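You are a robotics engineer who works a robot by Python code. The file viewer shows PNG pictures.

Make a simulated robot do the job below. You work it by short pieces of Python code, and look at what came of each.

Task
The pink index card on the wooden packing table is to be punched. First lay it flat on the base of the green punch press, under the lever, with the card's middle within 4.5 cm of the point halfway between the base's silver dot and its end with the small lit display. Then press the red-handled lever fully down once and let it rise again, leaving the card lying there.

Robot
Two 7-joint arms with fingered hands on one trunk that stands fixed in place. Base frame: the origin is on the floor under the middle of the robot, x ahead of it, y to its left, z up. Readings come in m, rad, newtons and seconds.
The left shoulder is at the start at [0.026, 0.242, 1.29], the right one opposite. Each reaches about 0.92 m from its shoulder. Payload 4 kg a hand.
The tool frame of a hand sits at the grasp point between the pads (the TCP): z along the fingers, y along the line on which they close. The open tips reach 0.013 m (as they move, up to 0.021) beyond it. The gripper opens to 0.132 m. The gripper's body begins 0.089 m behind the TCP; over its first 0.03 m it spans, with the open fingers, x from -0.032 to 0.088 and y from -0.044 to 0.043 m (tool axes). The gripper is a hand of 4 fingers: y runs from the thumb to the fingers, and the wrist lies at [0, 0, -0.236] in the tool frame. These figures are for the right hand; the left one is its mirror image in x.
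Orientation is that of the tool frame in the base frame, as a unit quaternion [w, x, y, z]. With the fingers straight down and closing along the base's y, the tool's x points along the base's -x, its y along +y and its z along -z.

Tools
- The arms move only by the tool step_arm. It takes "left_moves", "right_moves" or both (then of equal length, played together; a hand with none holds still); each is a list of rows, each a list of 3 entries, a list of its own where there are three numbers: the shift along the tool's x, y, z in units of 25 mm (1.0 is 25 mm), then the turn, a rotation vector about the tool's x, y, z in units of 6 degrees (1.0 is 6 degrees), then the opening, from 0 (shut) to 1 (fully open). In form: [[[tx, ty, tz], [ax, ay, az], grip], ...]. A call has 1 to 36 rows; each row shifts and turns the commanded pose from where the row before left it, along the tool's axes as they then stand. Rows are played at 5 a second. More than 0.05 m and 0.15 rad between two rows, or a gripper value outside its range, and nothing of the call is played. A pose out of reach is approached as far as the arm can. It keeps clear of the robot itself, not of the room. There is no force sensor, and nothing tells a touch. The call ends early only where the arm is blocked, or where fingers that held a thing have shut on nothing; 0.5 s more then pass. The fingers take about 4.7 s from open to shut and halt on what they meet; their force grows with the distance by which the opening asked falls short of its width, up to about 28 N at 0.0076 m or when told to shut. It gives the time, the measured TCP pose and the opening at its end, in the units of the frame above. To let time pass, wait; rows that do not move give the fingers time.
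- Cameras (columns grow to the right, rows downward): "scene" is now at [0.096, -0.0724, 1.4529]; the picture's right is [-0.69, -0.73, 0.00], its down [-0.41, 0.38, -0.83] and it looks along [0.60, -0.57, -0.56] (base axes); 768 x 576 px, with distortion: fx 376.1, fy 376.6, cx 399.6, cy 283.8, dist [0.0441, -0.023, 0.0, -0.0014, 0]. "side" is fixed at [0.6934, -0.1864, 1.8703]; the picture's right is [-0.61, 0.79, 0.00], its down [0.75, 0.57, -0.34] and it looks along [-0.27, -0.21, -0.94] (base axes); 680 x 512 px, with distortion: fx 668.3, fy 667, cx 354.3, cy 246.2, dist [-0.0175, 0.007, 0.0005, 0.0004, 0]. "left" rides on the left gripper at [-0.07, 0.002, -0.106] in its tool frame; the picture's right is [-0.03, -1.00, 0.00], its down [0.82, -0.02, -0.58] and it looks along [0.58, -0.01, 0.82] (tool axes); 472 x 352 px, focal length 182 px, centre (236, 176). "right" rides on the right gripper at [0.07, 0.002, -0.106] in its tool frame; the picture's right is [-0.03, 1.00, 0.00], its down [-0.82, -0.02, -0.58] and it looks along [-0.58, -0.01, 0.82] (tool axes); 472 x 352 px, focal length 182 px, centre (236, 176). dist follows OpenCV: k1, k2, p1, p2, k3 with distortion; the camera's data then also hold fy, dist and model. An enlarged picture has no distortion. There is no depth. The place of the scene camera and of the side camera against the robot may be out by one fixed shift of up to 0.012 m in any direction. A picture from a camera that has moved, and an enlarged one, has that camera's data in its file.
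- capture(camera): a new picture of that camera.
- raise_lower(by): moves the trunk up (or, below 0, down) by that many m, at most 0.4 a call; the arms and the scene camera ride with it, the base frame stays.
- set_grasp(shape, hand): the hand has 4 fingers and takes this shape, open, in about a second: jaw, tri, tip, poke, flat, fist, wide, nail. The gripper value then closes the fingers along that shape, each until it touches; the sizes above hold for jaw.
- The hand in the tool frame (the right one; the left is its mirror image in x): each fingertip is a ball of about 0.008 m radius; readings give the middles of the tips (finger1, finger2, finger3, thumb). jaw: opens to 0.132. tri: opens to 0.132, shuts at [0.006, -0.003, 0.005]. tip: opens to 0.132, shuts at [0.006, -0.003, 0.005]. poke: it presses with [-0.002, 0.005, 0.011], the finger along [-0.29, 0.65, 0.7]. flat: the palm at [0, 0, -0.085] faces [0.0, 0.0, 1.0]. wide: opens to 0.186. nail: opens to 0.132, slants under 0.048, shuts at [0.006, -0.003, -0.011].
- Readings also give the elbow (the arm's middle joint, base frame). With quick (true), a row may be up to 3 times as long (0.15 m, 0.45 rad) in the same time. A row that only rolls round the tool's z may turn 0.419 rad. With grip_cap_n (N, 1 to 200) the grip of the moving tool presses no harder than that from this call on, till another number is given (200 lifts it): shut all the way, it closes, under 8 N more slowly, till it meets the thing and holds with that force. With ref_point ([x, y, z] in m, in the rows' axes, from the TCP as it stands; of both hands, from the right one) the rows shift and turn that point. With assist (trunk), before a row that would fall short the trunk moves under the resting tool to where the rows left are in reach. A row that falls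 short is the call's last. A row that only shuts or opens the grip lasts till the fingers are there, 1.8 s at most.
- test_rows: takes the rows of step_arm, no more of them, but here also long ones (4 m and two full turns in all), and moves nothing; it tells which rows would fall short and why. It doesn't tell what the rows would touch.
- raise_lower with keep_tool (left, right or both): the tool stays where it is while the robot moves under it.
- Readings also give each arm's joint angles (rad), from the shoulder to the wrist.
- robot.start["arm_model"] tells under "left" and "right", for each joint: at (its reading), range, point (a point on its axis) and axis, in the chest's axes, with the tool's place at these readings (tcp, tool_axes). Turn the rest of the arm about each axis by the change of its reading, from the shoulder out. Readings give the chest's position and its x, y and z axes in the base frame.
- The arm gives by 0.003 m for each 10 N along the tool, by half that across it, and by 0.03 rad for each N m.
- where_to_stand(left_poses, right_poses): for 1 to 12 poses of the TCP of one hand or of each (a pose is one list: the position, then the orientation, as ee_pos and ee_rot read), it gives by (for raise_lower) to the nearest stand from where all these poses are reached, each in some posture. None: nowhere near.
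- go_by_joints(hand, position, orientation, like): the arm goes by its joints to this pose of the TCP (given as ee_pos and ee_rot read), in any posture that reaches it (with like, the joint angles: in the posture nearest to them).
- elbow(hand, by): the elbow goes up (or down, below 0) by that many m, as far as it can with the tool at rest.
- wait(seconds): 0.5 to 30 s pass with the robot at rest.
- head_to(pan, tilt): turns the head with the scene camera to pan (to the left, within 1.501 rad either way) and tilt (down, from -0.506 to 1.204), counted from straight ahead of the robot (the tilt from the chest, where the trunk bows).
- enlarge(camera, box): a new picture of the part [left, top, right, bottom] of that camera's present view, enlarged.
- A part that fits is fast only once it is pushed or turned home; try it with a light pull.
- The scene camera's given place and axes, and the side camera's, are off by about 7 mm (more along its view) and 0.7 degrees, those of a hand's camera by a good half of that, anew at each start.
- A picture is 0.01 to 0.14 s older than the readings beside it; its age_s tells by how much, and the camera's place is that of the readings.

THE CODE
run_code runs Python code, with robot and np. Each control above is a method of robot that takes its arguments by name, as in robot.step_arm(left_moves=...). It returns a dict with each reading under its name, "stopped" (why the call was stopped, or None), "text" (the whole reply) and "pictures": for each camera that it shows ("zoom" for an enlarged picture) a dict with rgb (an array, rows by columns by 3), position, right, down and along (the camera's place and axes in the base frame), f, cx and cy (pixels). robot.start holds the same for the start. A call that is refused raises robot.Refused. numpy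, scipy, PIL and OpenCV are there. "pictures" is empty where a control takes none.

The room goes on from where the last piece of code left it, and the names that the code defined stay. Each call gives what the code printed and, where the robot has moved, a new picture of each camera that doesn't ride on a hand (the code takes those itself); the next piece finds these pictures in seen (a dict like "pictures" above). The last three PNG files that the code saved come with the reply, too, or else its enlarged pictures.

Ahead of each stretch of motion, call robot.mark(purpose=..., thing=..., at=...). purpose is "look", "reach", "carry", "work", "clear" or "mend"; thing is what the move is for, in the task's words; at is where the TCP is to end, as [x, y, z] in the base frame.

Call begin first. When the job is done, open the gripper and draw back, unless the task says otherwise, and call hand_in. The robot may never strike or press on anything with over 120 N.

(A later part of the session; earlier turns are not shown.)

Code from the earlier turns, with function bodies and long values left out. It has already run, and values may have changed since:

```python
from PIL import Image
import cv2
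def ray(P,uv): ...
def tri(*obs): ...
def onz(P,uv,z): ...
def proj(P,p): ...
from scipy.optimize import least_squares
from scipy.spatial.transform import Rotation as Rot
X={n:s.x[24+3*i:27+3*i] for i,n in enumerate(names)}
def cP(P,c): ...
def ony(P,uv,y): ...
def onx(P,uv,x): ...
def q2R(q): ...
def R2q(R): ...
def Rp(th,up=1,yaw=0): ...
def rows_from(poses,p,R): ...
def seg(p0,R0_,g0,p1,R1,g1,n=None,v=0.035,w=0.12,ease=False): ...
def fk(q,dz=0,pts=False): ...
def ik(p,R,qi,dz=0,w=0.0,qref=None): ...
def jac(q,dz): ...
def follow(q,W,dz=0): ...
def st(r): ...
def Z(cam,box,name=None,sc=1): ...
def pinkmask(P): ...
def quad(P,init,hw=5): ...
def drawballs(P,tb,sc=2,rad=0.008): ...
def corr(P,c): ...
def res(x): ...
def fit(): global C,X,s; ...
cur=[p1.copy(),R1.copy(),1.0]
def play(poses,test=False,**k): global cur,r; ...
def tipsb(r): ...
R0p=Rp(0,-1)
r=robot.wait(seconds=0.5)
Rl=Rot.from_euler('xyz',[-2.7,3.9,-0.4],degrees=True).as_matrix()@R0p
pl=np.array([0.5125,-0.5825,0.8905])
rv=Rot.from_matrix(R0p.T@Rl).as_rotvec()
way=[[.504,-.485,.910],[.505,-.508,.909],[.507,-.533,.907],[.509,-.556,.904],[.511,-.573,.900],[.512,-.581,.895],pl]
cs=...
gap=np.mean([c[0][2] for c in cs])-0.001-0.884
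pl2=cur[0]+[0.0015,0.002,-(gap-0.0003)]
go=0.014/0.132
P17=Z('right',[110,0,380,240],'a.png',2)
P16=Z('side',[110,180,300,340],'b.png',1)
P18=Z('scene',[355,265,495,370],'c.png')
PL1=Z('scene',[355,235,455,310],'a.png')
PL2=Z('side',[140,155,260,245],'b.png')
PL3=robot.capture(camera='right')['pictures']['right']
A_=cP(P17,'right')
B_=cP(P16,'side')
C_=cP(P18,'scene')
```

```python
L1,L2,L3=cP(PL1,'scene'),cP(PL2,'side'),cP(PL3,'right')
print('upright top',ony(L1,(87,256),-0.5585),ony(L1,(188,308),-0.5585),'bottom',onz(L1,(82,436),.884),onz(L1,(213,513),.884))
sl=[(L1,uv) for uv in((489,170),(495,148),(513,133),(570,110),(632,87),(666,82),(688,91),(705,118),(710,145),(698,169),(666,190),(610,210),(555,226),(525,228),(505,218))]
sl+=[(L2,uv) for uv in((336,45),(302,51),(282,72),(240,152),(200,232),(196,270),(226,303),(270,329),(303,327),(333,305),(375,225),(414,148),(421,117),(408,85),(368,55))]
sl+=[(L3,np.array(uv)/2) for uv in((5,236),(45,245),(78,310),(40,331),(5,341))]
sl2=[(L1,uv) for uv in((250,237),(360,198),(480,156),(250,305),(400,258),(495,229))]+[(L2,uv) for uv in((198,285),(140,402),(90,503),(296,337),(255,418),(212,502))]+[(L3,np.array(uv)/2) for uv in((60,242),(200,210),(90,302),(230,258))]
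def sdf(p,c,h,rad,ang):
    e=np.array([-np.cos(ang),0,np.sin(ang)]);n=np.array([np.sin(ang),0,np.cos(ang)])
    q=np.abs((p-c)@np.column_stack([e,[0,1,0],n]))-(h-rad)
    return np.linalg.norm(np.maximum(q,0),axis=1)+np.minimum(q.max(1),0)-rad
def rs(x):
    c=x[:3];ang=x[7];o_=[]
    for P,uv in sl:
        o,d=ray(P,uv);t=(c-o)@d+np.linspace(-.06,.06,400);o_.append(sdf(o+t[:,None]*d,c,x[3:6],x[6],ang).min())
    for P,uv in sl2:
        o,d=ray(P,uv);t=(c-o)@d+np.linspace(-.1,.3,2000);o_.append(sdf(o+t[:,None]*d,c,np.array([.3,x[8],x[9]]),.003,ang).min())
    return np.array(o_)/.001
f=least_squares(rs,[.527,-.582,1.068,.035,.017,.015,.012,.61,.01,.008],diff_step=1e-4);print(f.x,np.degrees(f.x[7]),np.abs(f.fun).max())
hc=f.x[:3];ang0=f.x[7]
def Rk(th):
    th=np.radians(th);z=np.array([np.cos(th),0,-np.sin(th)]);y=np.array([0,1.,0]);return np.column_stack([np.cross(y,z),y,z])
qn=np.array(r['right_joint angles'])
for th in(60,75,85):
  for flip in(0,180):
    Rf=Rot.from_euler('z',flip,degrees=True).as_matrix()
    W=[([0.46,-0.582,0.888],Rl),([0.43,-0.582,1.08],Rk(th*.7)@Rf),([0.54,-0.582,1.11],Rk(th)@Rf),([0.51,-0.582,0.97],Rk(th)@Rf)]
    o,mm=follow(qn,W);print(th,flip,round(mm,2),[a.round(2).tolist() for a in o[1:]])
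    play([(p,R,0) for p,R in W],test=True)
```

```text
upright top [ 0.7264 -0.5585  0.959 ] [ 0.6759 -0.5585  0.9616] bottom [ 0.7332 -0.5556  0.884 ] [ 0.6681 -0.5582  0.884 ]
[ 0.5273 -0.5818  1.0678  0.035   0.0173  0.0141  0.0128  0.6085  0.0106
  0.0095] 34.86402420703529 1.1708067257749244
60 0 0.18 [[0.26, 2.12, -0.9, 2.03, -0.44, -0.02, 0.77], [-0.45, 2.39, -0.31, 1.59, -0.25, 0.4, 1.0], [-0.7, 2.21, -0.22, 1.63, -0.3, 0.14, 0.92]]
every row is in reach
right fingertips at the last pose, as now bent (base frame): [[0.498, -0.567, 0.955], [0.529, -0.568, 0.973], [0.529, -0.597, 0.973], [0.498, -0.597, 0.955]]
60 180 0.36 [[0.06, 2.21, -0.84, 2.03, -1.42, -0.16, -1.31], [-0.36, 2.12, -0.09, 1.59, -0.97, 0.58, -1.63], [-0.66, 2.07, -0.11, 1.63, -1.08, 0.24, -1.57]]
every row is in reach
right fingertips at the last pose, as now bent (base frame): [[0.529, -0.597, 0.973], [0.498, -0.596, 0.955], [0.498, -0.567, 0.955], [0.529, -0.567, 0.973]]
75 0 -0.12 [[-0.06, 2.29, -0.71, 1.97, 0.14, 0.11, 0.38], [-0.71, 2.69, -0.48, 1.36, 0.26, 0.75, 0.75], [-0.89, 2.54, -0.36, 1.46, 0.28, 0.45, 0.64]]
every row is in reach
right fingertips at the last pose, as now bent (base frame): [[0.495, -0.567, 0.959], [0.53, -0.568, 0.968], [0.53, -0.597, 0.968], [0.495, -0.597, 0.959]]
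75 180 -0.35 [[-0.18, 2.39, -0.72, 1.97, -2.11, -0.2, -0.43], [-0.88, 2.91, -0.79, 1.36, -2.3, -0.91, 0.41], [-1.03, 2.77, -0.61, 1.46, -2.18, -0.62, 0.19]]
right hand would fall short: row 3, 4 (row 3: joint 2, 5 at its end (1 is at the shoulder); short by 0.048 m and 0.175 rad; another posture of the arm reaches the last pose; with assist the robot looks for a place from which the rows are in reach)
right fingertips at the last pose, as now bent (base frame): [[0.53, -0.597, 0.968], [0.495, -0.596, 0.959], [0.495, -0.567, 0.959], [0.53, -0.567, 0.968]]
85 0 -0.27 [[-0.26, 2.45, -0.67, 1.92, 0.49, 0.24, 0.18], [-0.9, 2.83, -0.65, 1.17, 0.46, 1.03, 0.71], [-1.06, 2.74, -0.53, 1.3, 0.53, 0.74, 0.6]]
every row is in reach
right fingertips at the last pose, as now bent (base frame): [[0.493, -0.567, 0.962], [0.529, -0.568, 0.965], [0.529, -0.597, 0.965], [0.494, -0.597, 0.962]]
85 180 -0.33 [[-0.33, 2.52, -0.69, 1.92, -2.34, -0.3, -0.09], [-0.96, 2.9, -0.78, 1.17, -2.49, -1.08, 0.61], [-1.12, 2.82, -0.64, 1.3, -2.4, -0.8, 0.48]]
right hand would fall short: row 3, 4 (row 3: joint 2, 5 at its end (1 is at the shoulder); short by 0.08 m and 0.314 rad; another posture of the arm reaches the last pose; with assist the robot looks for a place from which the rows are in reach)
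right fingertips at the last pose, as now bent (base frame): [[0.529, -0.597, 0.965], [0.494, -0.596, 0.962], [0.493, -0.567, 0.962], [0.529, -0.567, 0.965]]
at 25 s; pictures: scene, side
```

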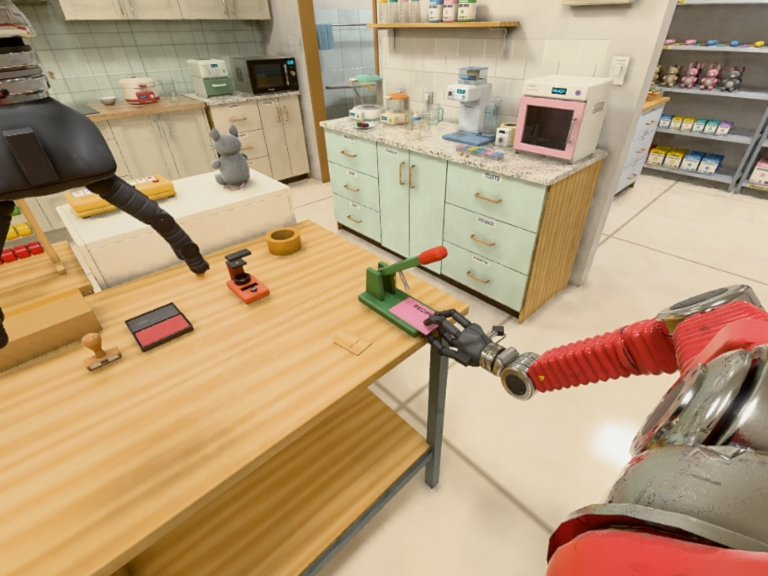

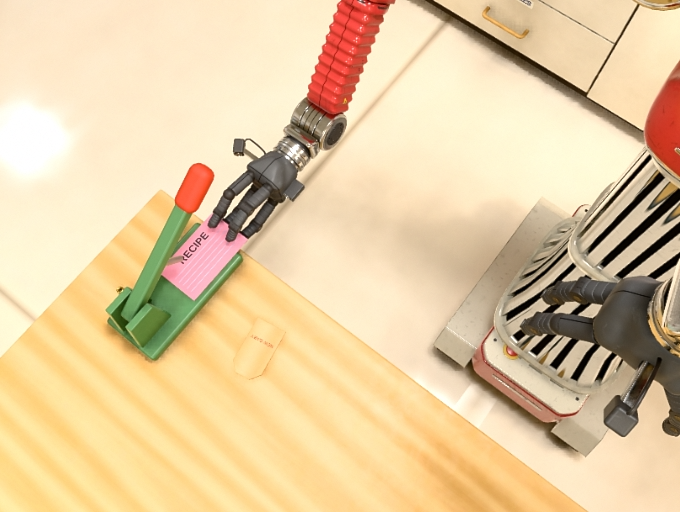

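```python
piv=np.array([0.701,hc[1],hc[2]-(0.701-hc[0])*np.tan(ang0)]);print(piv,np.linalg.norm(hc-piv))
TH=75;Rq=Rk(TH);tipoff=Rq@np.array([0.018,0,0.005]);RC=0.204
def lev(a,rr=RC,hh=0.0215):
    a=np.radians(a);return piv+rr*np.array([-np.cos(a),0,np.sin(a)])+hh*np.array([np.sin(a),0,np.cos(a)])-tipoff
print(lev(35),lev(0))
handpts=np.array([[x,y,z] for x in(-.026,.026) for y,z in((0,.013),(.016,.005),(-.016,.005),(.045,-.04),(-.045,-.04),(.045,-.1),(-.045,-.1))]+[[.09,0,-.09],[.09,0,-.12],[-.06,0,-.11]])
def clr(P,R):
    w=P+handpts@R.T
    return sdf(w,hc,f.x[3:6],f.x[6],ang0).min(),sdf(w,np.array([.7,-.58,.84]),np.array([.196,.3,.046]),.001,0).min()
pr=np.array([0.455,-0.582,0.89]);qr=follow(qn,[(pr,Rl)])[0][0];print(qr)
for pv in([0.455,-0.582,1.125],[0.44,-0.582,1.12]):
  pv=np.array(pv)
  for qs in([0.6,0.9,-0.2,1.6,-0.3,-1.8,0.5],[0.8,1.3,-0.7,1.6,-0.1,-1.6,0.5],[1.1,1.4,-1.2,1.6,-0.1,-1.5,0.5],[1.5,1.4,-1.7,1.6,-0.1,-1.3,0.5]):
    q,e=ik(pv,Rq,np.array(qs))
    o,mm=follow(q,[(lev(35,hh=.04),Rq),(lev(17),Rq),(lev(0),Rq)])
    cl_=np.array([clr(*fk(qr+(q-qr)*t)) for t in np.linspace(0,1,30)]).min(0)
    print(q.round(2),round(e,4),'elbow',fk(q,pts=True)[2][3].round(2),'margin',round(mm,2),'clear',cl_,o[0].round(2),o[-1].round(2))
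```

```text
[ 0.701  -0.5818  0.9469] 0.21163928773936203
[ 0.5623 -0.5818  1.091 ] [ 0.5131 -0.5818  0.9779]
[ 0.0333  1.3381 -1.0086  1.4672 -1.6166 -0.9348 -0.1682]
[ 0.51  1.42 -0.17  1.67  1.43 -1.64 -1.45] 0.0 elbow [ 0.08 -0.59  1.25] margin 0.23 clear [0.025  0.0297] [ 1.03  0.99 -0.44  1.22  1.04 -1.77 -1.64] [ 0.52  1.14 -0.32  1.45  1.16 -1.47 -1.55]
[-0.14  1.72  0.19  1.67  1.69 -1.33 -1.45] 0.0 elbow [ 0.07 -0.59  1.34] margin 0.28 clear [0.0295 0.0334] [-0.81  2.14  0.47  1.22  2.11 -1.05 -1.65] [-0.87  1.99  0.34  1.45  1.94 -0.77 -1.54]
[ 0.76  1.5  -0.51  1.67  1.5  -1.55 -1.44] 0.0 elbow [ 0.07 -0.59  1.28] margin 0.3 clear [0.0253 0.0295] [ 1.09  1.05 -0.58  1.22  1.13 -1.71 -1.61] [ 0.62  1.23 -0.53  1.45  1.26 -1.37 -1.51]
[ 1.58  1.53 -1.38  1.67  1.55 -1.49 -1.44] 0.0 elbow [ 0.07 -0.59  1.3 ] margin 0.53 clear [0.026  0.0277] [ 1.57  1.19 -1.4   1.22  1.5  -1.45 -1.55] [ 1.34  1.36 -1.49  1.45  1.51 -1.13 -1.47]
[ 0.14  1.5   0.12  1.71  1.49 -1.55 -1.44] 0.0 elbow [ 0.06 -0.6   1.27] margin 0.02 clear [0.0343 0.0311] [ 0.97  0.88 -0.2   1.22  0.84 -1.87 -1.72] [ 0.45  0.93 -0.    1.45  0.92 -1.66 -1.67]
[ 0.22  1.65 -0.11  1.71  1.63 -1.38 -1.43] 0.0 elbow [ 0.05 -0.59  1.32] margin 0.33 clear [0.0358 0.032 ] [-0.76  2.2   0.31  1.22  2.25 -0.98 -1.7 ] [-0.82  2.08  0.18  1.45  2.09 -0.68 -1.6 ]
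[ 0.7   1.58 -0.52  1.71  1.57 -1.46 -1.43] 0.0 elbow [ 0.05 -0.6   1.3 ] margin 0.29 clear [0.0341 0.0302] [ 1.08  1.04 -0.56  1.22  1.12 -1.71 -1.62] [ 0.61  1.22 -0.5   1.45  1.25 -1.38 -1.52]
[ 1.38  1.58 -1.2   1.71  1.56 -1.47 -1.43] 0.0 elbow [ 0.06 -0.6   1.3 ] margin 0.51 clear [0.0341 0.0284] [ 1.44  1.17 -1.2   1.22  1.43 -1.5  -1.55] [ 1.17  1.35 -1.28  1.45  1.47 -1.17 -1.47]
at 25 s; pictures: none, as the robot has not moved
```

```python
for pv in([0.46,-0.582,1.13],[0.49,-0.582,1.135]):
  pv=np.array(pv)
  for qs in([0.7,1.58,-0.52,1.71,-1.57,1.46,1.71],[1.0,1.5,-0.85,1.6,-1.6,1.45,1.7],[0.03,1.34,-1.0,1.47,-1.6,0.8,1.2],[-0.3,2.0,0.1,1.6,-1.1,1.0,1.5]):
    q,e=ik(pv,Rq,np.array(qs),w=0.02);q,e=ik(pv,Rq,q,w=0.001)
    o,mm=follow(q,[(lev(35,hh=.04),Rq),(lev(17),Rq),(lev(0),Rq)])
    cl_=np.array([clr(*fk(qr+(q-qr)*t)) for t in np.linspace(0,1,30)]).min(0)
    print(q.round(2),round(e,4),'elbow',fk(q,pts=True)[2][3].round(2),'margin',round(mm,2),'clear',cl_,o[0].round(2),o[-1].round(2))
    print('    ',[fk(qr+(q-qr)*t)[0].round(3).tolist() for t in(.2,.4,.6,.8)])
```

```text
[ 0.79  1.47 -0.5   1.65 -1.66  1.58  1.7 ] 0.0 elbow [ 0.08 -0.59  1.27] margin 0.3 clear [-0.0103 -0.0109] [ 1.09  1.05 -0.59  1.22 -2.01  1.7   1.53] [ 0.63  1.23 -0.53  1.45 -1.87  1.37  1.63]
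     [[0.525, -0.569, 0.901], [0.561, -0.56, 0.933], [0.561, -0.558, 0.984], [0.527, -0.566, 1.051]]
[ 1.06  1.5  -0.81  1.65 -1.63  1.54  1.7 ] 0.0 elbow [ 0.08 -0.59  1.28] margin 0.39 clear [-0.0109 -0.0097] [ 1.21  1.12 -0.83  1.22 -1.87  1.62  1.56] [ 0.84  1.31 -0.86  1.45 -1.77  1.26  1.66]
     [[0.527, -0.568, 0.902], [0.563, -0.559, 0.936], [0.563, -0.557, 0.987], [0.528, -0.566, 1.053]]
[-0.13  2.   -0.08  1.65 -1.16  1.05  1.61] 0.0 elbow [ 0.08 -0.56  1.43] margin 0.32 clear [-0.0011  0.0185] [-0.78  2.19  0.35  1.22 -0.94  1.    1.46] [-0.83  2.05  0.22  1.45 -1.1   0.71  1.56]
     [[0.486, -0.633, 0.913], [0.503, -0.659, 0.952], [0.506, -0.657, 1.004], [0.492, -0.628, 1.064]]
[-0.13  2.02 -0.1   1.65 -1.14  1.04  1.6 ] 0.0 elbow [ 0.08 -0.56  1.43] margin 0.32 clear [0.0005 0.0195] [-0.77  2.19  0.34  1.22 -0.92  0.99  1.45] [-0.83  2.06  0.21  1.45 -1.08  0.7   1.56]
     [[0.485, -0.635, 0.914], [0.502, -0.662, 0.953], [0.504, -0.66, 1.005], [0.491, -0.63, 1.064]]
[ 0.94  1.34 -0.55  1.54 -1.76  1.67  1.67] 0.0 elbow [ 0.12 -0.58  1.25] margin 0.31 clear [-0.0126 -0.0143] [ 1.11  1.06 -0.63  1.22 -1.98  1.69  1.54] [ 0.66  1.25 -0.6   1.45 -1.85  1.34  1.64]
     [[0.532, -0.565, 0.897], [0.576, -0.555, 0.928], [0.583, -0.555, 0.981], [0.554, -0.566, 1.051]]
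[ 1.13  1.39 -0.81  1.54 -1.69  1.61  1.68] 0.0 elbow [ 0.11 -0.59  1.27] margin 0.39 clear [-0.0127 -0.0136] [ 1.22  1.12 -0.85  1.22 -1.86  1.61  1.57] [ 0.86  1.31 -0.89  1.45 -1.76  1.26  1.66]
     [[0.532, -0.567, 0.898], [0.575, -0.557, 0.929], [0.582, -0.557, 0.982], [0.553, -0.567, 1.052]]
[ 0.97  1.35 -0.6   1.54 -1.75  1.66  1.67] 0.0 elbow [ 0.12 -0.58  1.26] margin 0.32 clear [-0.0128 -0.0142] [ 1.13  1.08 -0.67  1.22 -1.96  1.67  1.54] [ 0.7   1.26 -0.65  1.45 -1.83  1.32  1.64]
     [[0.532, -0.566, 0.897], [0.576, -0.556, 0.928], [0.583, -0.556, 0.981], [0.554, -0.566, 1.051]]
[-0.31  2.05  0.06  1.54 -1.1   1.05  1.58] 0.0 elbow [ 0.11 -0.56  1.43] margin 0.32 clear [0.0143 0.0227] [-0.77  2.19  0.34  1.22 -0.92  0.99  1.45] [-0.83  2.06  0.21  1.45 -1.08  0.7   1.56]
     [[0.481, -0.65, 0.914], [0.498, -0.687, 0.956], [0.507, -0.686, 1.011], [0.507, -0.648, 1.072]]
at 25 s; pictures: none, as the robot has not moved
```

```python
from scipy.interpolate import PchipInterpolator as PI, CubicSpline
pm=np.array(r['right_ee_pos']);Rm=q2R(r['right_ee_rot']);cur=[pm.copy(),Rm.copy(),go]
phv=lev(34.9,hh=0.0215+0.010)
def path(n=28,r0=.2,r1=.85,p1_=.8,yb_=0.0):
    T_=[0,.12,.25,.45,.62,.76,.88,1]
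    Wp=np.array([pm,[0.478,-.582,0.887],[0.445,-.582+yb_*.5,0.915],[0.436,-.582+yb_,1.02],[0.45,-.582+yb_*.7,1.112],[0.50,-.582,1.142],[0.552,-.582,1.128],phv])
    sp=PI(T_,Wp);out=[]
    ss=lambda t,a,b:(lambda u:.5*u+.5*(3*u*u-2*u**3))(np.clip((t-a)/(b-a),0,1))
    for i in range(1,n+1):
        t=i/n;th=3.9+(TH-3.9)*ss(t,.12,p1_);ro=-2.7+(90+2.7)*ss(t,r0,r1)
        out.append((sp(t),Rp(th,-1)@Rot.from_euler('z',ro,degrees=True).as_matrix(),go if t<.25 else 0.0))
    return out
pp=path();print(Rot.from_matrix(pp[-1][1].T@Rq).magnitude(),Rot.from_matrix(pp[0][1].T@Rm).magnitude())
for kw in(dict(),dict(p1_=.6),dict(p1_=.9),dict(r0=.5,r1=.95),dict(r0=.5,r1=.95,p1_=.65),dict(r0=.12,r1=.6,p1_=.9),dict(yb_=.05),dict(yb_=-.05)):
    pp=path(**kw);o,mm=follow(qn,[(p,R) for p,R,g_ in pp]+[(lev(a),Rq) for a in(30,20,10,0)]);o=np.array(o)
    rw=rows_from(pp,cur[0],cur[1])
    print(kw,'margin',round(mm,2),'maxdq',np.abs(np.diff(o[:28],axis=0)).max().round(2),'travel',np.abs(np.diff(o[:28],axis=0)).sum().round(2),o[27].round(2),o[-1].round(2),'clr',np.array([clr(p,R) for p,R,g_ in pp[3:-2]]).min(0),'rot',max(np.linalg.norm(a[1]) for a in rw)*.1047)
```

```text
2.220446049250313e-16 0.01003656599158477
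{} margin 0.06 maxdq 0.13 travel 9.1 [-0.73  2.49 -0.17  1.25 -0.24  0.78  1.1 ] [-0.82  2.39 -0.19  1.45 -0.29  0.47  1.06] clr [0.0185 0.0199] rot 0.13679714808599508
{'p1_': 0.6} margin -0.09 maxdq 0.22 travel 9.15 [-0.77  2.63 -0.36  1.25  0.13  0.77  0.87] [-0.86  2.51 -0.32  1.45  0.12  0.46  0.77] clr [0.0185 0.0199] rot 0.15210986761943923
{'p1_': 0.9} margin 0.13 maxdq 0.14 travel 9.23 [-0.72  2.43 -0.09  1.25 -0.39  0.8   1.18] [-0.81  2.33 -0.14  1.45 -0.45  0.49  1.18] clr [0.0185 0.0199] rot 0.1317261383541134
{'r0': 0.5, 'r1': 0.95} margin 0.02 maxdq 0.15 travel 9.27 [-0.74  2.54 -0.24  1.25 -0.12  0.77  1.02] [-0.84  2.43 -0.23  1.45 -0.16  0.46  0.97] clr [0.0185 0.0199] rot 0.16889059548415053
{'r0': 0.5, 'r1': 0.95, 'p1_': 0.65} margin -0.06 maxdq 0.15 travel 9.54 [-0.77  2.62 -0.34  1.25  0.08  0.77  0.9 ] [-0.86  2.49 -0.3   1.45  0.06  0.46  0.81] clr [0.0185 0.0199] rot 0.16017847604650312
{'r0': 0.12, 'r1': 0.6, 'p1_': 0.9} margin 0.21 maxdq 0.15 travel 9.23 [-0.71  2.35  0.03  1.25 -0.59  0.85  1.29] [-0.8   2.25 -0.05  1.45 -0.67  0.54  1.33] clr [0.0185 0.0199] rot 0.16373772355433286
{'yb_': 0.05} margin -0.12 maxdq 0.17 travel 9.65 [-0.79  2.67 -0.42  1.25  0.23  0.78  0.81] [-0.88  2.54 -0.35  1.45  0.23  0.47  0.68] clr [0.0185 0.0199] rot 0.13679714808599508
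{'yb_': -0.05} margin -0.54 maxdq 0.38 travel 10.79 [-1.03  2.97 -0.91  1.25 -2.1  -1.02  3.53] [-1.11  2.89 -0.75  1.45 -1.95 -0.76  3.25] clr [0.0185 0.0199] rot 0.13679714808599508
at 25 s; pictures: none, as the robot has not moved
```

```python
pp=path(n=30,r0=.12,r1=.68,p1_=.92)
rw=rows_from(pp,cur[0],cur[1]);print(max(np.linalg.norm(a[1]) for a in rw)*.1047,max(np.linalg.norm(a[0]) for a in rw)*.025)
t_=robot.test_rows(right_moves=rows_from(pp+[(lev(a),Rq,0) for a in(35,26,18,9,-2)],cur[0],cur[1]))['text'];print(t_)
assert 'every row is in reach' in t_
robot.mark(purpose='clear',thing='pink index card',at=list(map(float,pp[3][0])))
play(pp[:4])
assert r['stopped'] is None
robot.mark(purpose='reach',thing='red-handled lever',at=list(map(float,phv)))
play(pp[4:],grip_cap_n=200)
PH=Z('right',[100,40,380,250],'a.png',2)
P16=Z('side',[80,110,320,340],'b.png',1)
P18=Z('scene',[340,215,520,350],'c.png')
```

```text
0.13507287059109807 0.02070028744612273
every row is in reach
right fingertips at the last pose, as now bent (base frame): [[0.497, -0.566, 0.961], [0.532, -0.567, 0.971], [0.532, -0.596, 0.971], [0.498, -0.596, 0.961]]
cmd [ 0.4742 -0.582   0.8877] z [ 0.9969  0.     -0.0788]
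stopped None clock 25.9 pos [ 0.4734 -0.5808  0.8864] z [ 0.9968  0.0071 -0.08  ] y [-0.0799 -0.0223 -0.9966] open 0.014
 q [0.086, 1.314, -1.002, 1.433, -1.649, -0.866, -0.12] chest [0.007, 0.0005, 1.2887]
 tips tool [[0.0172, 0.0147, 0.0055], [-0.0184, 0.0152, 0.0048], [-0.0174, -0.0155, 0.0047], [0.0181, -0.0151, 0.0051]]
 tips base [[0.4779, -0.5983, 0.8717], [0.4768, -0.5627, 0.8705], [0.4792, -0.563, 0.9011], [0.4798, -0.5985, 0.9014]]
cmd [ 0.5678 -0.5818  1.0989] z [ 0.2588  0.     -0.9659]
stopped None clock 31.7 pos [ 0.5696 -0.5814  1.0982] z [ 0.2579  0.0067 -0.9661] y [-0.0067  1.      0.0052] open 0.0
 q [-0.723, 2.356, 0.028, 1.232, -0.555, 0.852, 1.269] chest [0.0071, 0.0006, 1.2894]
 tips tool [[0.0184, 0.0066, 0.0047], [-0.018, 0.0049, 0.0049], [-0.0176, -0.0087, 0.0039], [0.0179, -0.0064, 0.005]]
 tips base [[0.553, -0.5749, 1.0889], [0.5882, -0.5764, 1.0981], [0.5877, -0.59, 1.0989], [0.5536, -0.5879, 1.0887]]
at 32 s; pictures: scene, side, a.png, b.png, c.png
```

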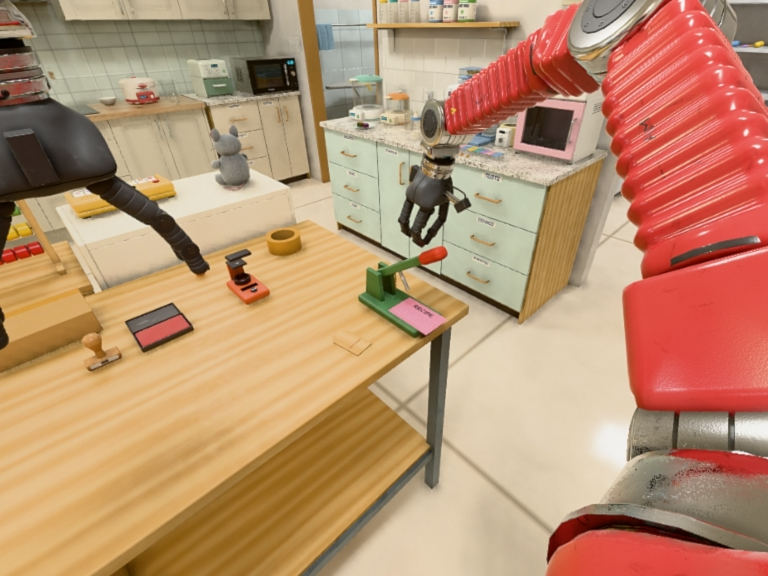

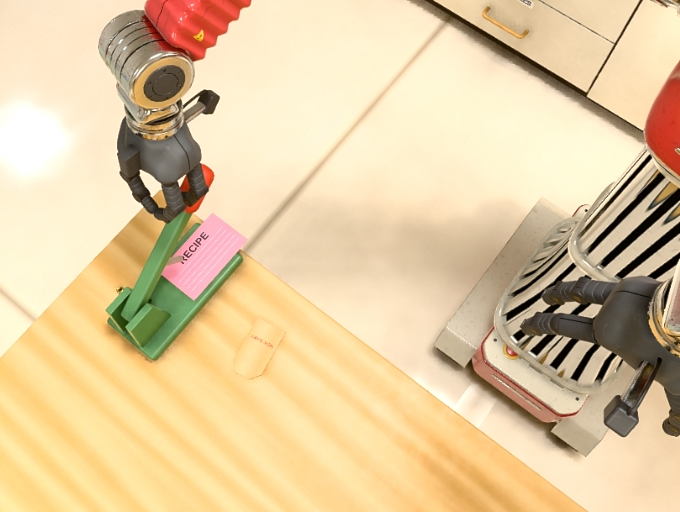

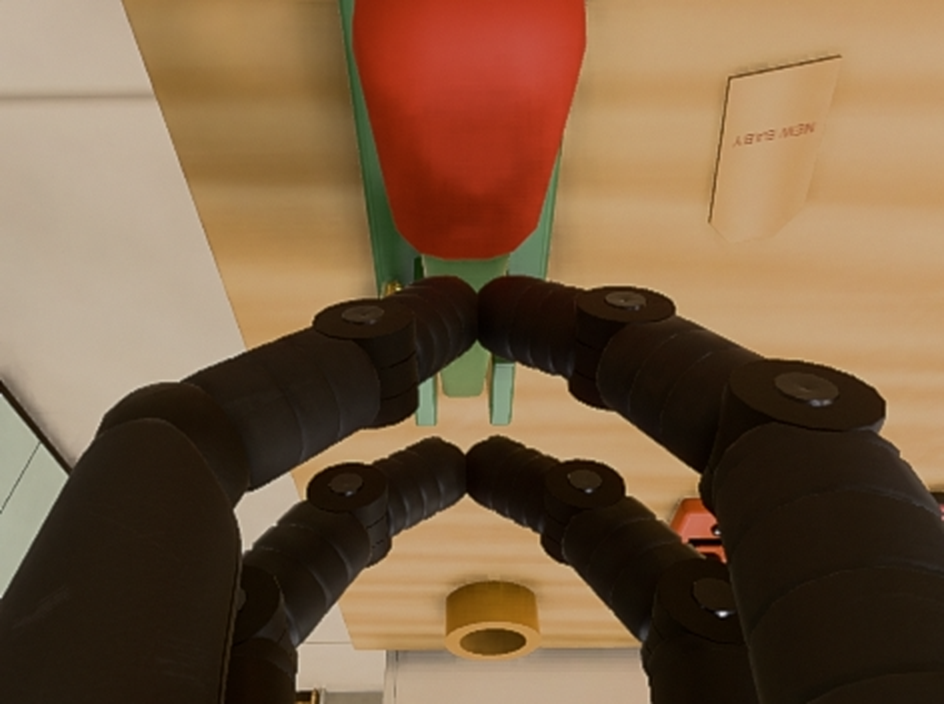

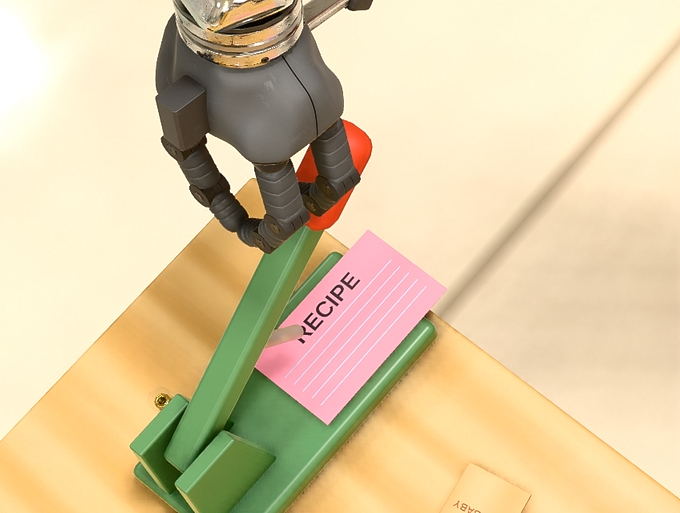

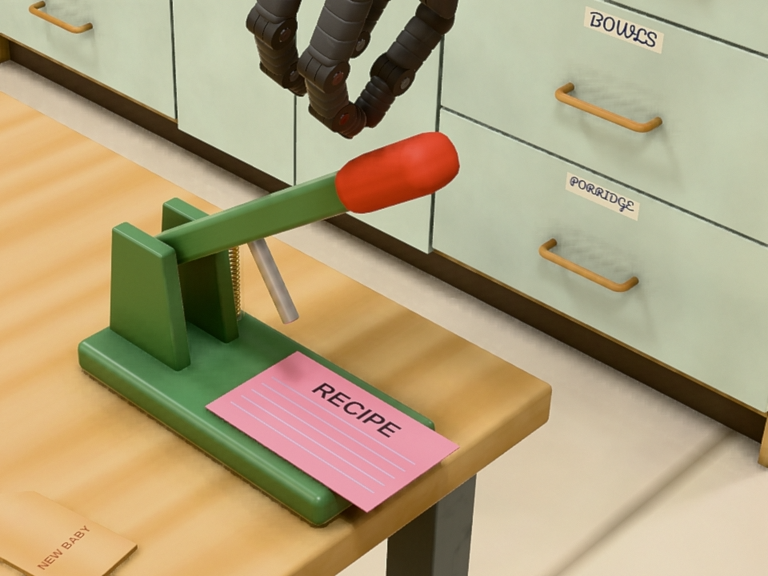

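```python
A_=cP(PH,'right');yh=onz(A_,(468.5/2,100/2),1.075);print('handle',yh,'tips',onz(A_,(478/2,312/2),1.0888))
assert abs(yh[1]-hc[1])<0.003
cur=[np.array(r['right_ee_pos']),q2R(r['right_ee_rot']),0.0]
def arc(a):return lev(a,rr=0.202+0.008*np.radians(a))
robot.mark(purpose='work',thing='red-handled lever',at=list(map(float,arc(0))))
play([(arc(a),Rq,0.0) for a in(36.2,34.8,33.2,31,28.5,26,23.5,21,18.5,16,13.5,11,9,7.3,6)])
print('aim',arc(6))
P16=Z('side',[80,110,320,340],'b.png',1)
P18=Z('scene',[345,245,485,350],'c.png')
PH=robot.capture(camera='right')['pictures']['right'];Image.fromarray(PH['rgb']).resize((944,704),Image.LANCZOS).save('a.png')
```

```text
handle [ 0.519  -0.5836  1.075 ] tips [ 0.5511 -0.582   1.0888]
cmd [ 0.5176 -0.5818  0.9989] z [ 0.2588  0.     -0.9659]
stopped None clock 35.0 pos [ 0.5172 -0.5815  1.0016] z [ 0.2598  0.0015 -0.9657] y [0.0037 1.     0.0025] open 0.0
 q [-0.744, 2.281, -0.08, 1.452, -0.63, 0.572, 1.309] chest [0.0071, 0.0007, 1.2893]
 tips tool [[0.0188, 0.006, 0.0041], [-0.0185, 0.0034, 0.0041], [-0.0186, -0.0057, 0.0034], [0.0181, -0.0025, 0.0036]]
 tips base [[0.5001, -0.5754, 0.9928], [0.5361, -0.5782, 1.0025], [0.536, -0.5873, 1.0031], [0.5006, -0.5839, 0.9934]]
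aim [ 0.5176 -0.5818  0.9989]
at 35 s; pictures: scene, side, b.png, c.png, a.png
```

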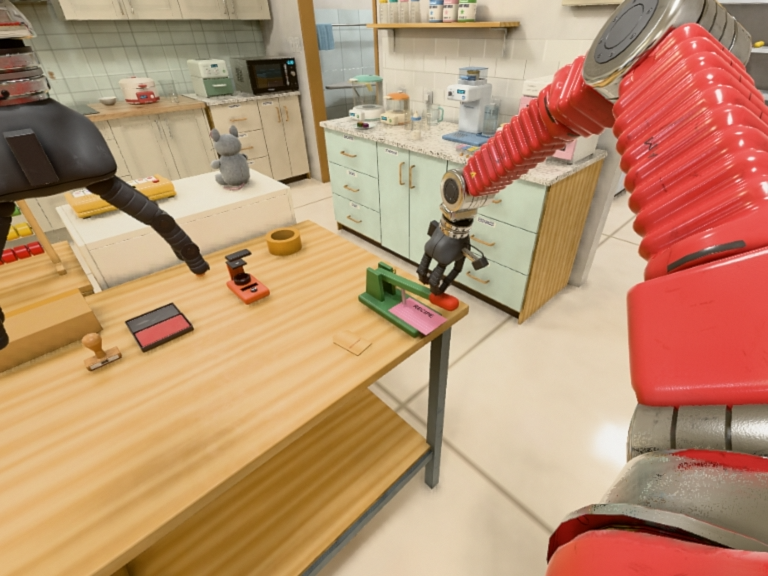

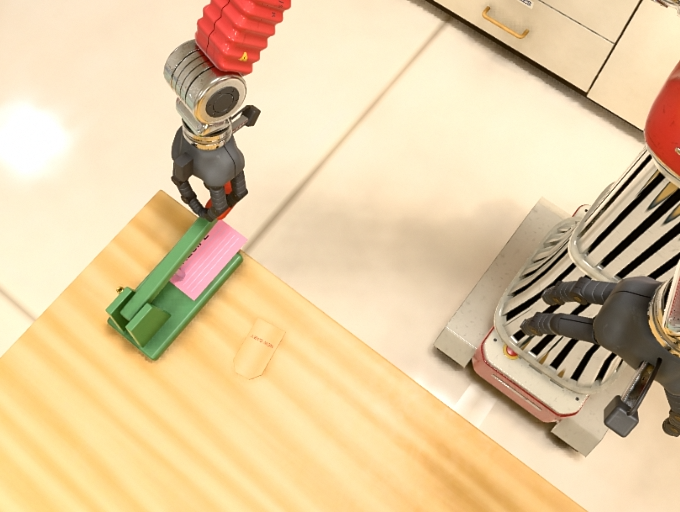

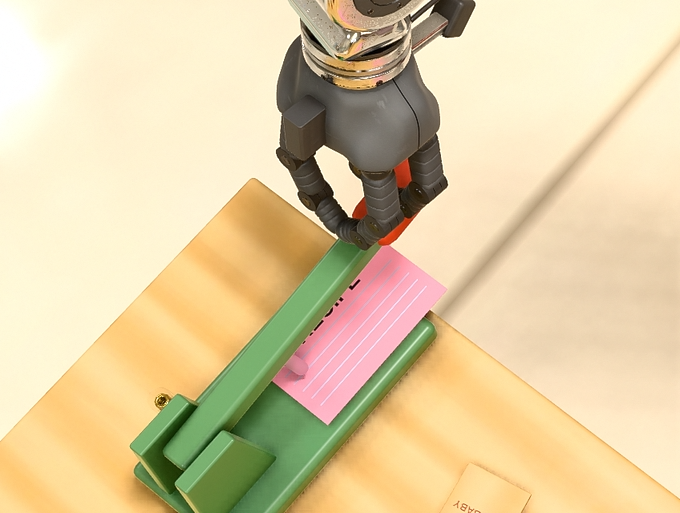

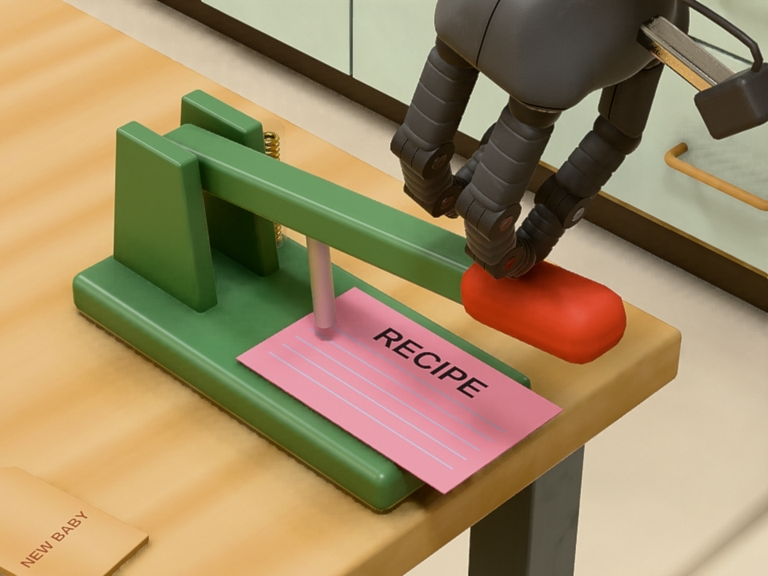

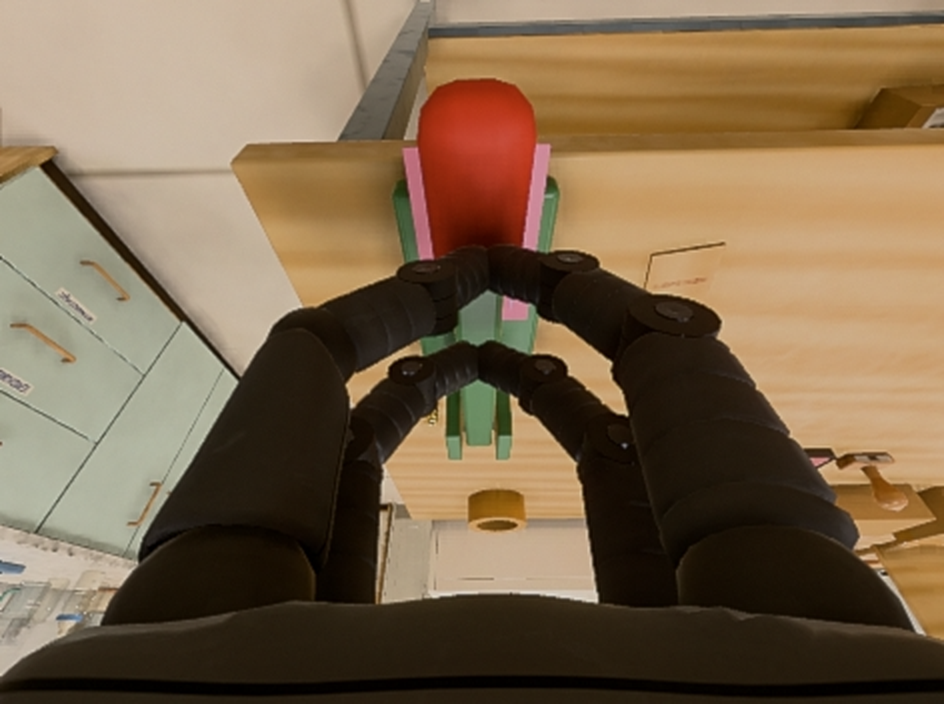

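```python
def lever_angle(P):
    a=P['rgb'].astype(float);m=((a[...,0]>2.0*a[...,1])&(a[...,0]>2.0*a[...,2])&(a[...,0]>70)).astype(np.uint8)
    cn=max(cv2.findContours(m,cv2.RETR_EXTERNAL,cv2.CHAIN_APPROX_NONE)[0],key=cv2.contourArea)[:,0];c=cn.mean(0)
    cn=cn[(cn[:,1]>c[1]+3)][::12];Q=cP(P,'scene');rays=[ray(Q,uv) for uv in cn]
    def rs_(x):
        an=np.radians(x[0]);cc_=piv+0.2116*np.array([-np.cos(an),0,np.sin(an)])
        return np.array([sdf(o+((cc_-o)@d+np.linspace(-.06,.06,400))[:,None]*d,cc_,f.x[3:6],f.x[6],an).min() for o,d in rays])*1000
    A=np.arange(-5,40,1.);a0=A[np.argmin([np.abs(rs_([v])).sum() for v in A])]
    s_=least_squares(rs_,[a0+.01],loss='soft_l1');return round(s_.x[0],2),round(np.abs(s_.fun).mean(),2)
print(lever_angle(PL1),lever_angle(P18))
play([(arc(a)+[0,-.0007,0],Rq,0.0) for a in(4.2,2.5,1,-0.2,-1,-1.5)])
P18=Z('scene',[345,245,485,350],'c.png');print(lever_angle(P18),'lag',np.array(r['right_ee_pos'])-cur[0])
P16=Z('side',[110,200,270,340],'b.png',1)
```

```text
(np.float64(35.05), np.float64(0.19)) (np.float64(6.61), np.float64(0.15))
cmd [ 0.5148 -0.5825  0.9726] z [ 0.2588  0.     -0.9659]
stopped None clock 36.4 pos [ 0.5138 -0.5814  0.9797] z [ 0.2598 -0.0005 -0.9657] y [0.004  1.     0.0005] open 0.0
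 q [-0.805, 2.271, -0.061, 1.442, -0.628, 0.536, 1.302] chest [0.0057, 0.0014, 1.29]
 tips tool [[0.0188, 0.006, 0.0041], [-0.0185, 0.0034, 0.0041], [-0.0186, -0.0057, 0.0034], [0.0181, -0.0025, 0.0036]]
 tips base [[0.4967, -0.5753, 0.9709], [0.5327, -0.5781, 0.9805], [0.5326, -0.5872, 0.9812], [0.4972, -0.5838, 0.9715]]
(np.float64(0.55), np.float64(0.18)) lag [-0.001   0.0011  0.0071]
at 36 s; pictures: scene, side, c.png, b.png
```

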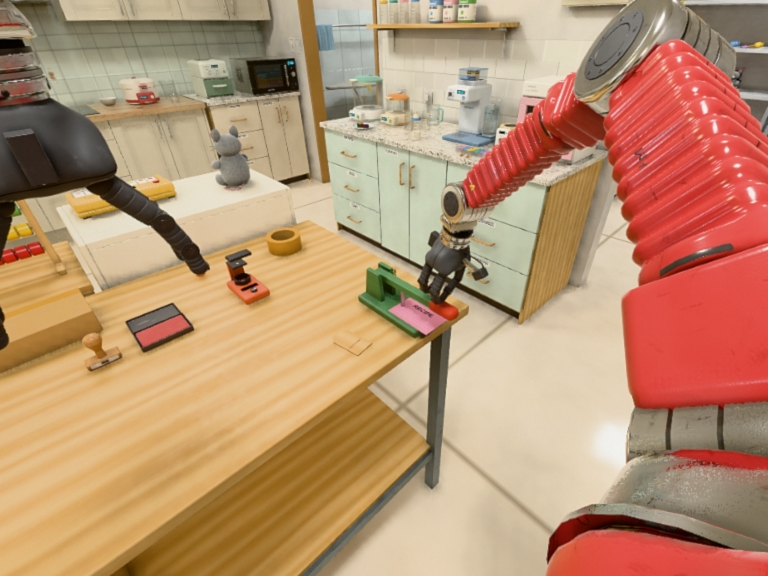

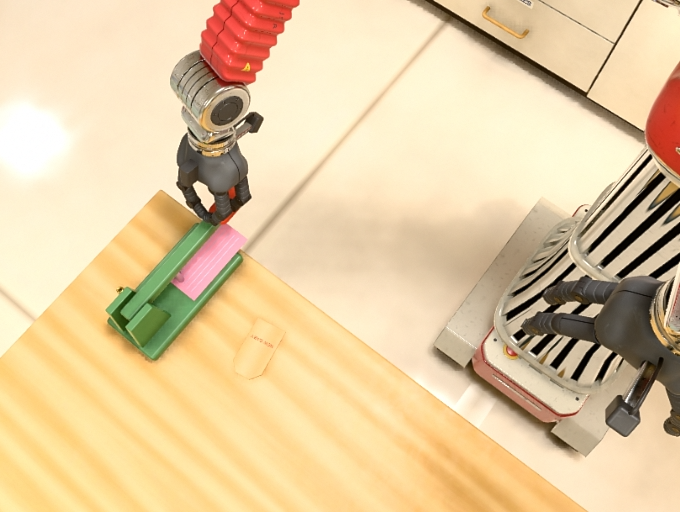

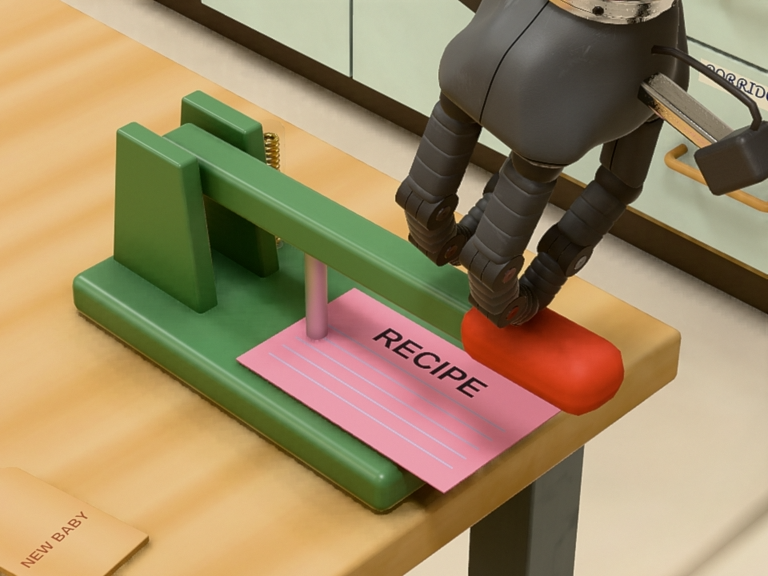

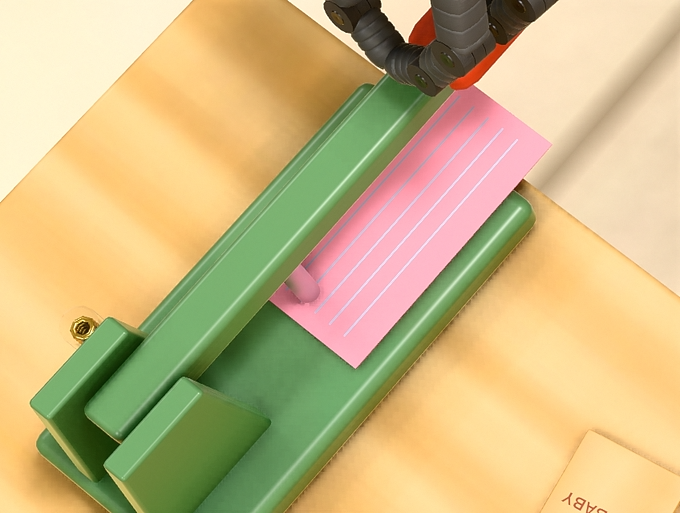

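```python
Pa=Z('scene',[380,285,430,322],'a.png');Pb=Z('side',[155,258,210,300],'b.png');Pc=Z('scene',[400,310,450,347],'c.png')
for P,c in((Pa,'scene'),(Pb,'side')):print(proj(cP(P,c),X['dot']+[0,0,.001]),proj(cP(P,c),X['dot']+[0,0,.003]),proj(cP(P,c),[0.632,-0.5437,0.885]))
```

```text
[349.8563 326.9702] [349.7445 317.2767] [125.6088 396.8213]
[323.1232 274.0482] [319.2163 269.4506] [483.7434 524.7228]
at 36 s; pictures: a.png, b.png, c.png
```

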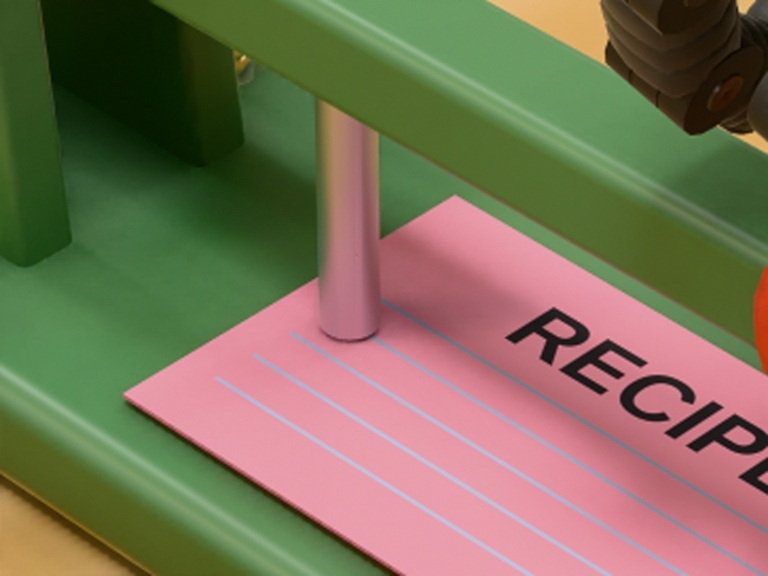

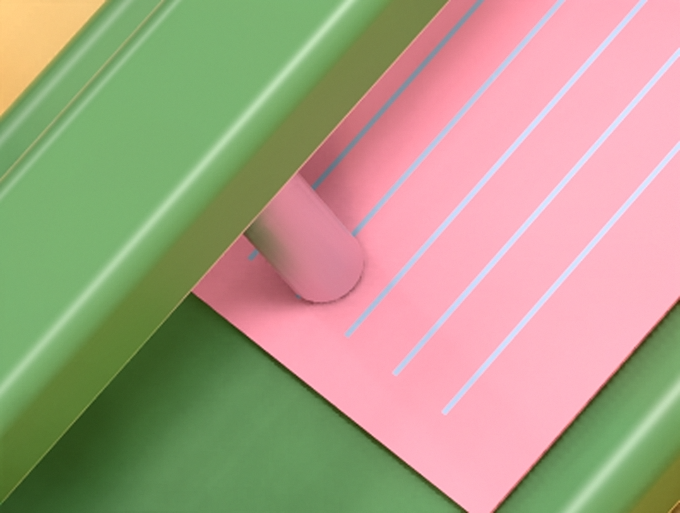

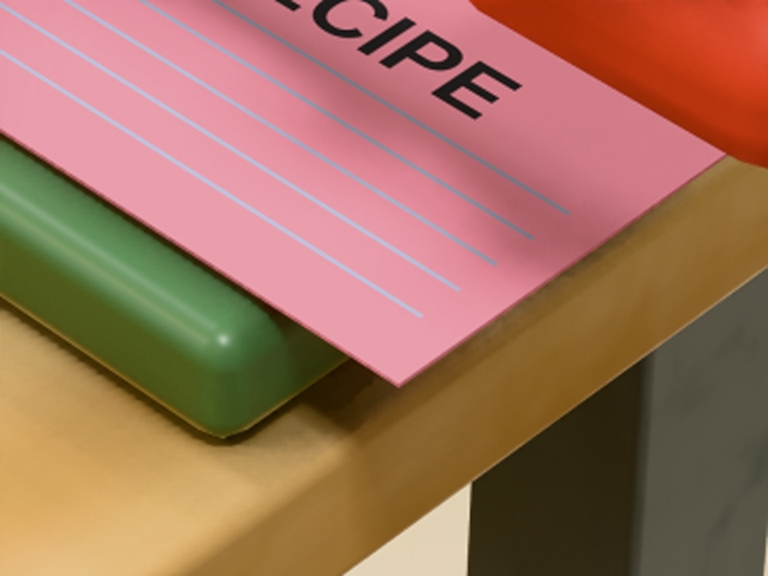

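```python
zb4=r['right_ee_pos'][2]
play([(cur[0]+[0,0,-.0015],Rq,0.0),(cur[0]+[0,0,-.003],Rq,0.0)])
P18=Z('scene',[345,245,485,350],'c.png');print(lever_angle(P18),'lag',np.array(r['right_ee_pos'])-cur[0],'moved',r['right_ee_pos'][2]-zb4)
Pa=Z('scene',[380,285,430,322],'a.png')
```

```text
cmd [ 0.5148 -0.5825  0.9696] z [ 0.2588  0.     -0.9659]
stopped None clock 37.0 pos [ 0.5138 -0.5813  0.9796] z [ 0.2558 -0.0003 -0.9667] y [0.002  1.     0.0003] open 0.0
 q [-0.808, 2.271, -0.058, 1.436, -0.628, 0.538, 1.3] chest [0.0056, 0.0019, 1.2895]
 tips tool [[0.0188, 0.006, 0.0041], [-0.0185, 0.0034, 0.0041], [-0.0186, -0.0057, 0.0034], [0.0181, -0.0025, 0.0036]]
 tips base [[0.4967, -0.5753, 0.9708], [0.5327, -0.5779, 0.9804], [0.5326, -0.587, 0.9811], [0.4972, -0.5838, 0.9715]]
(np.float64(0.48), np.float64(0.13)) lag [-0.001   0.0012  0.01  ] moved -9.999999999998899e-05
at 37 s; pictures: scene, side, c.png, a.png
```

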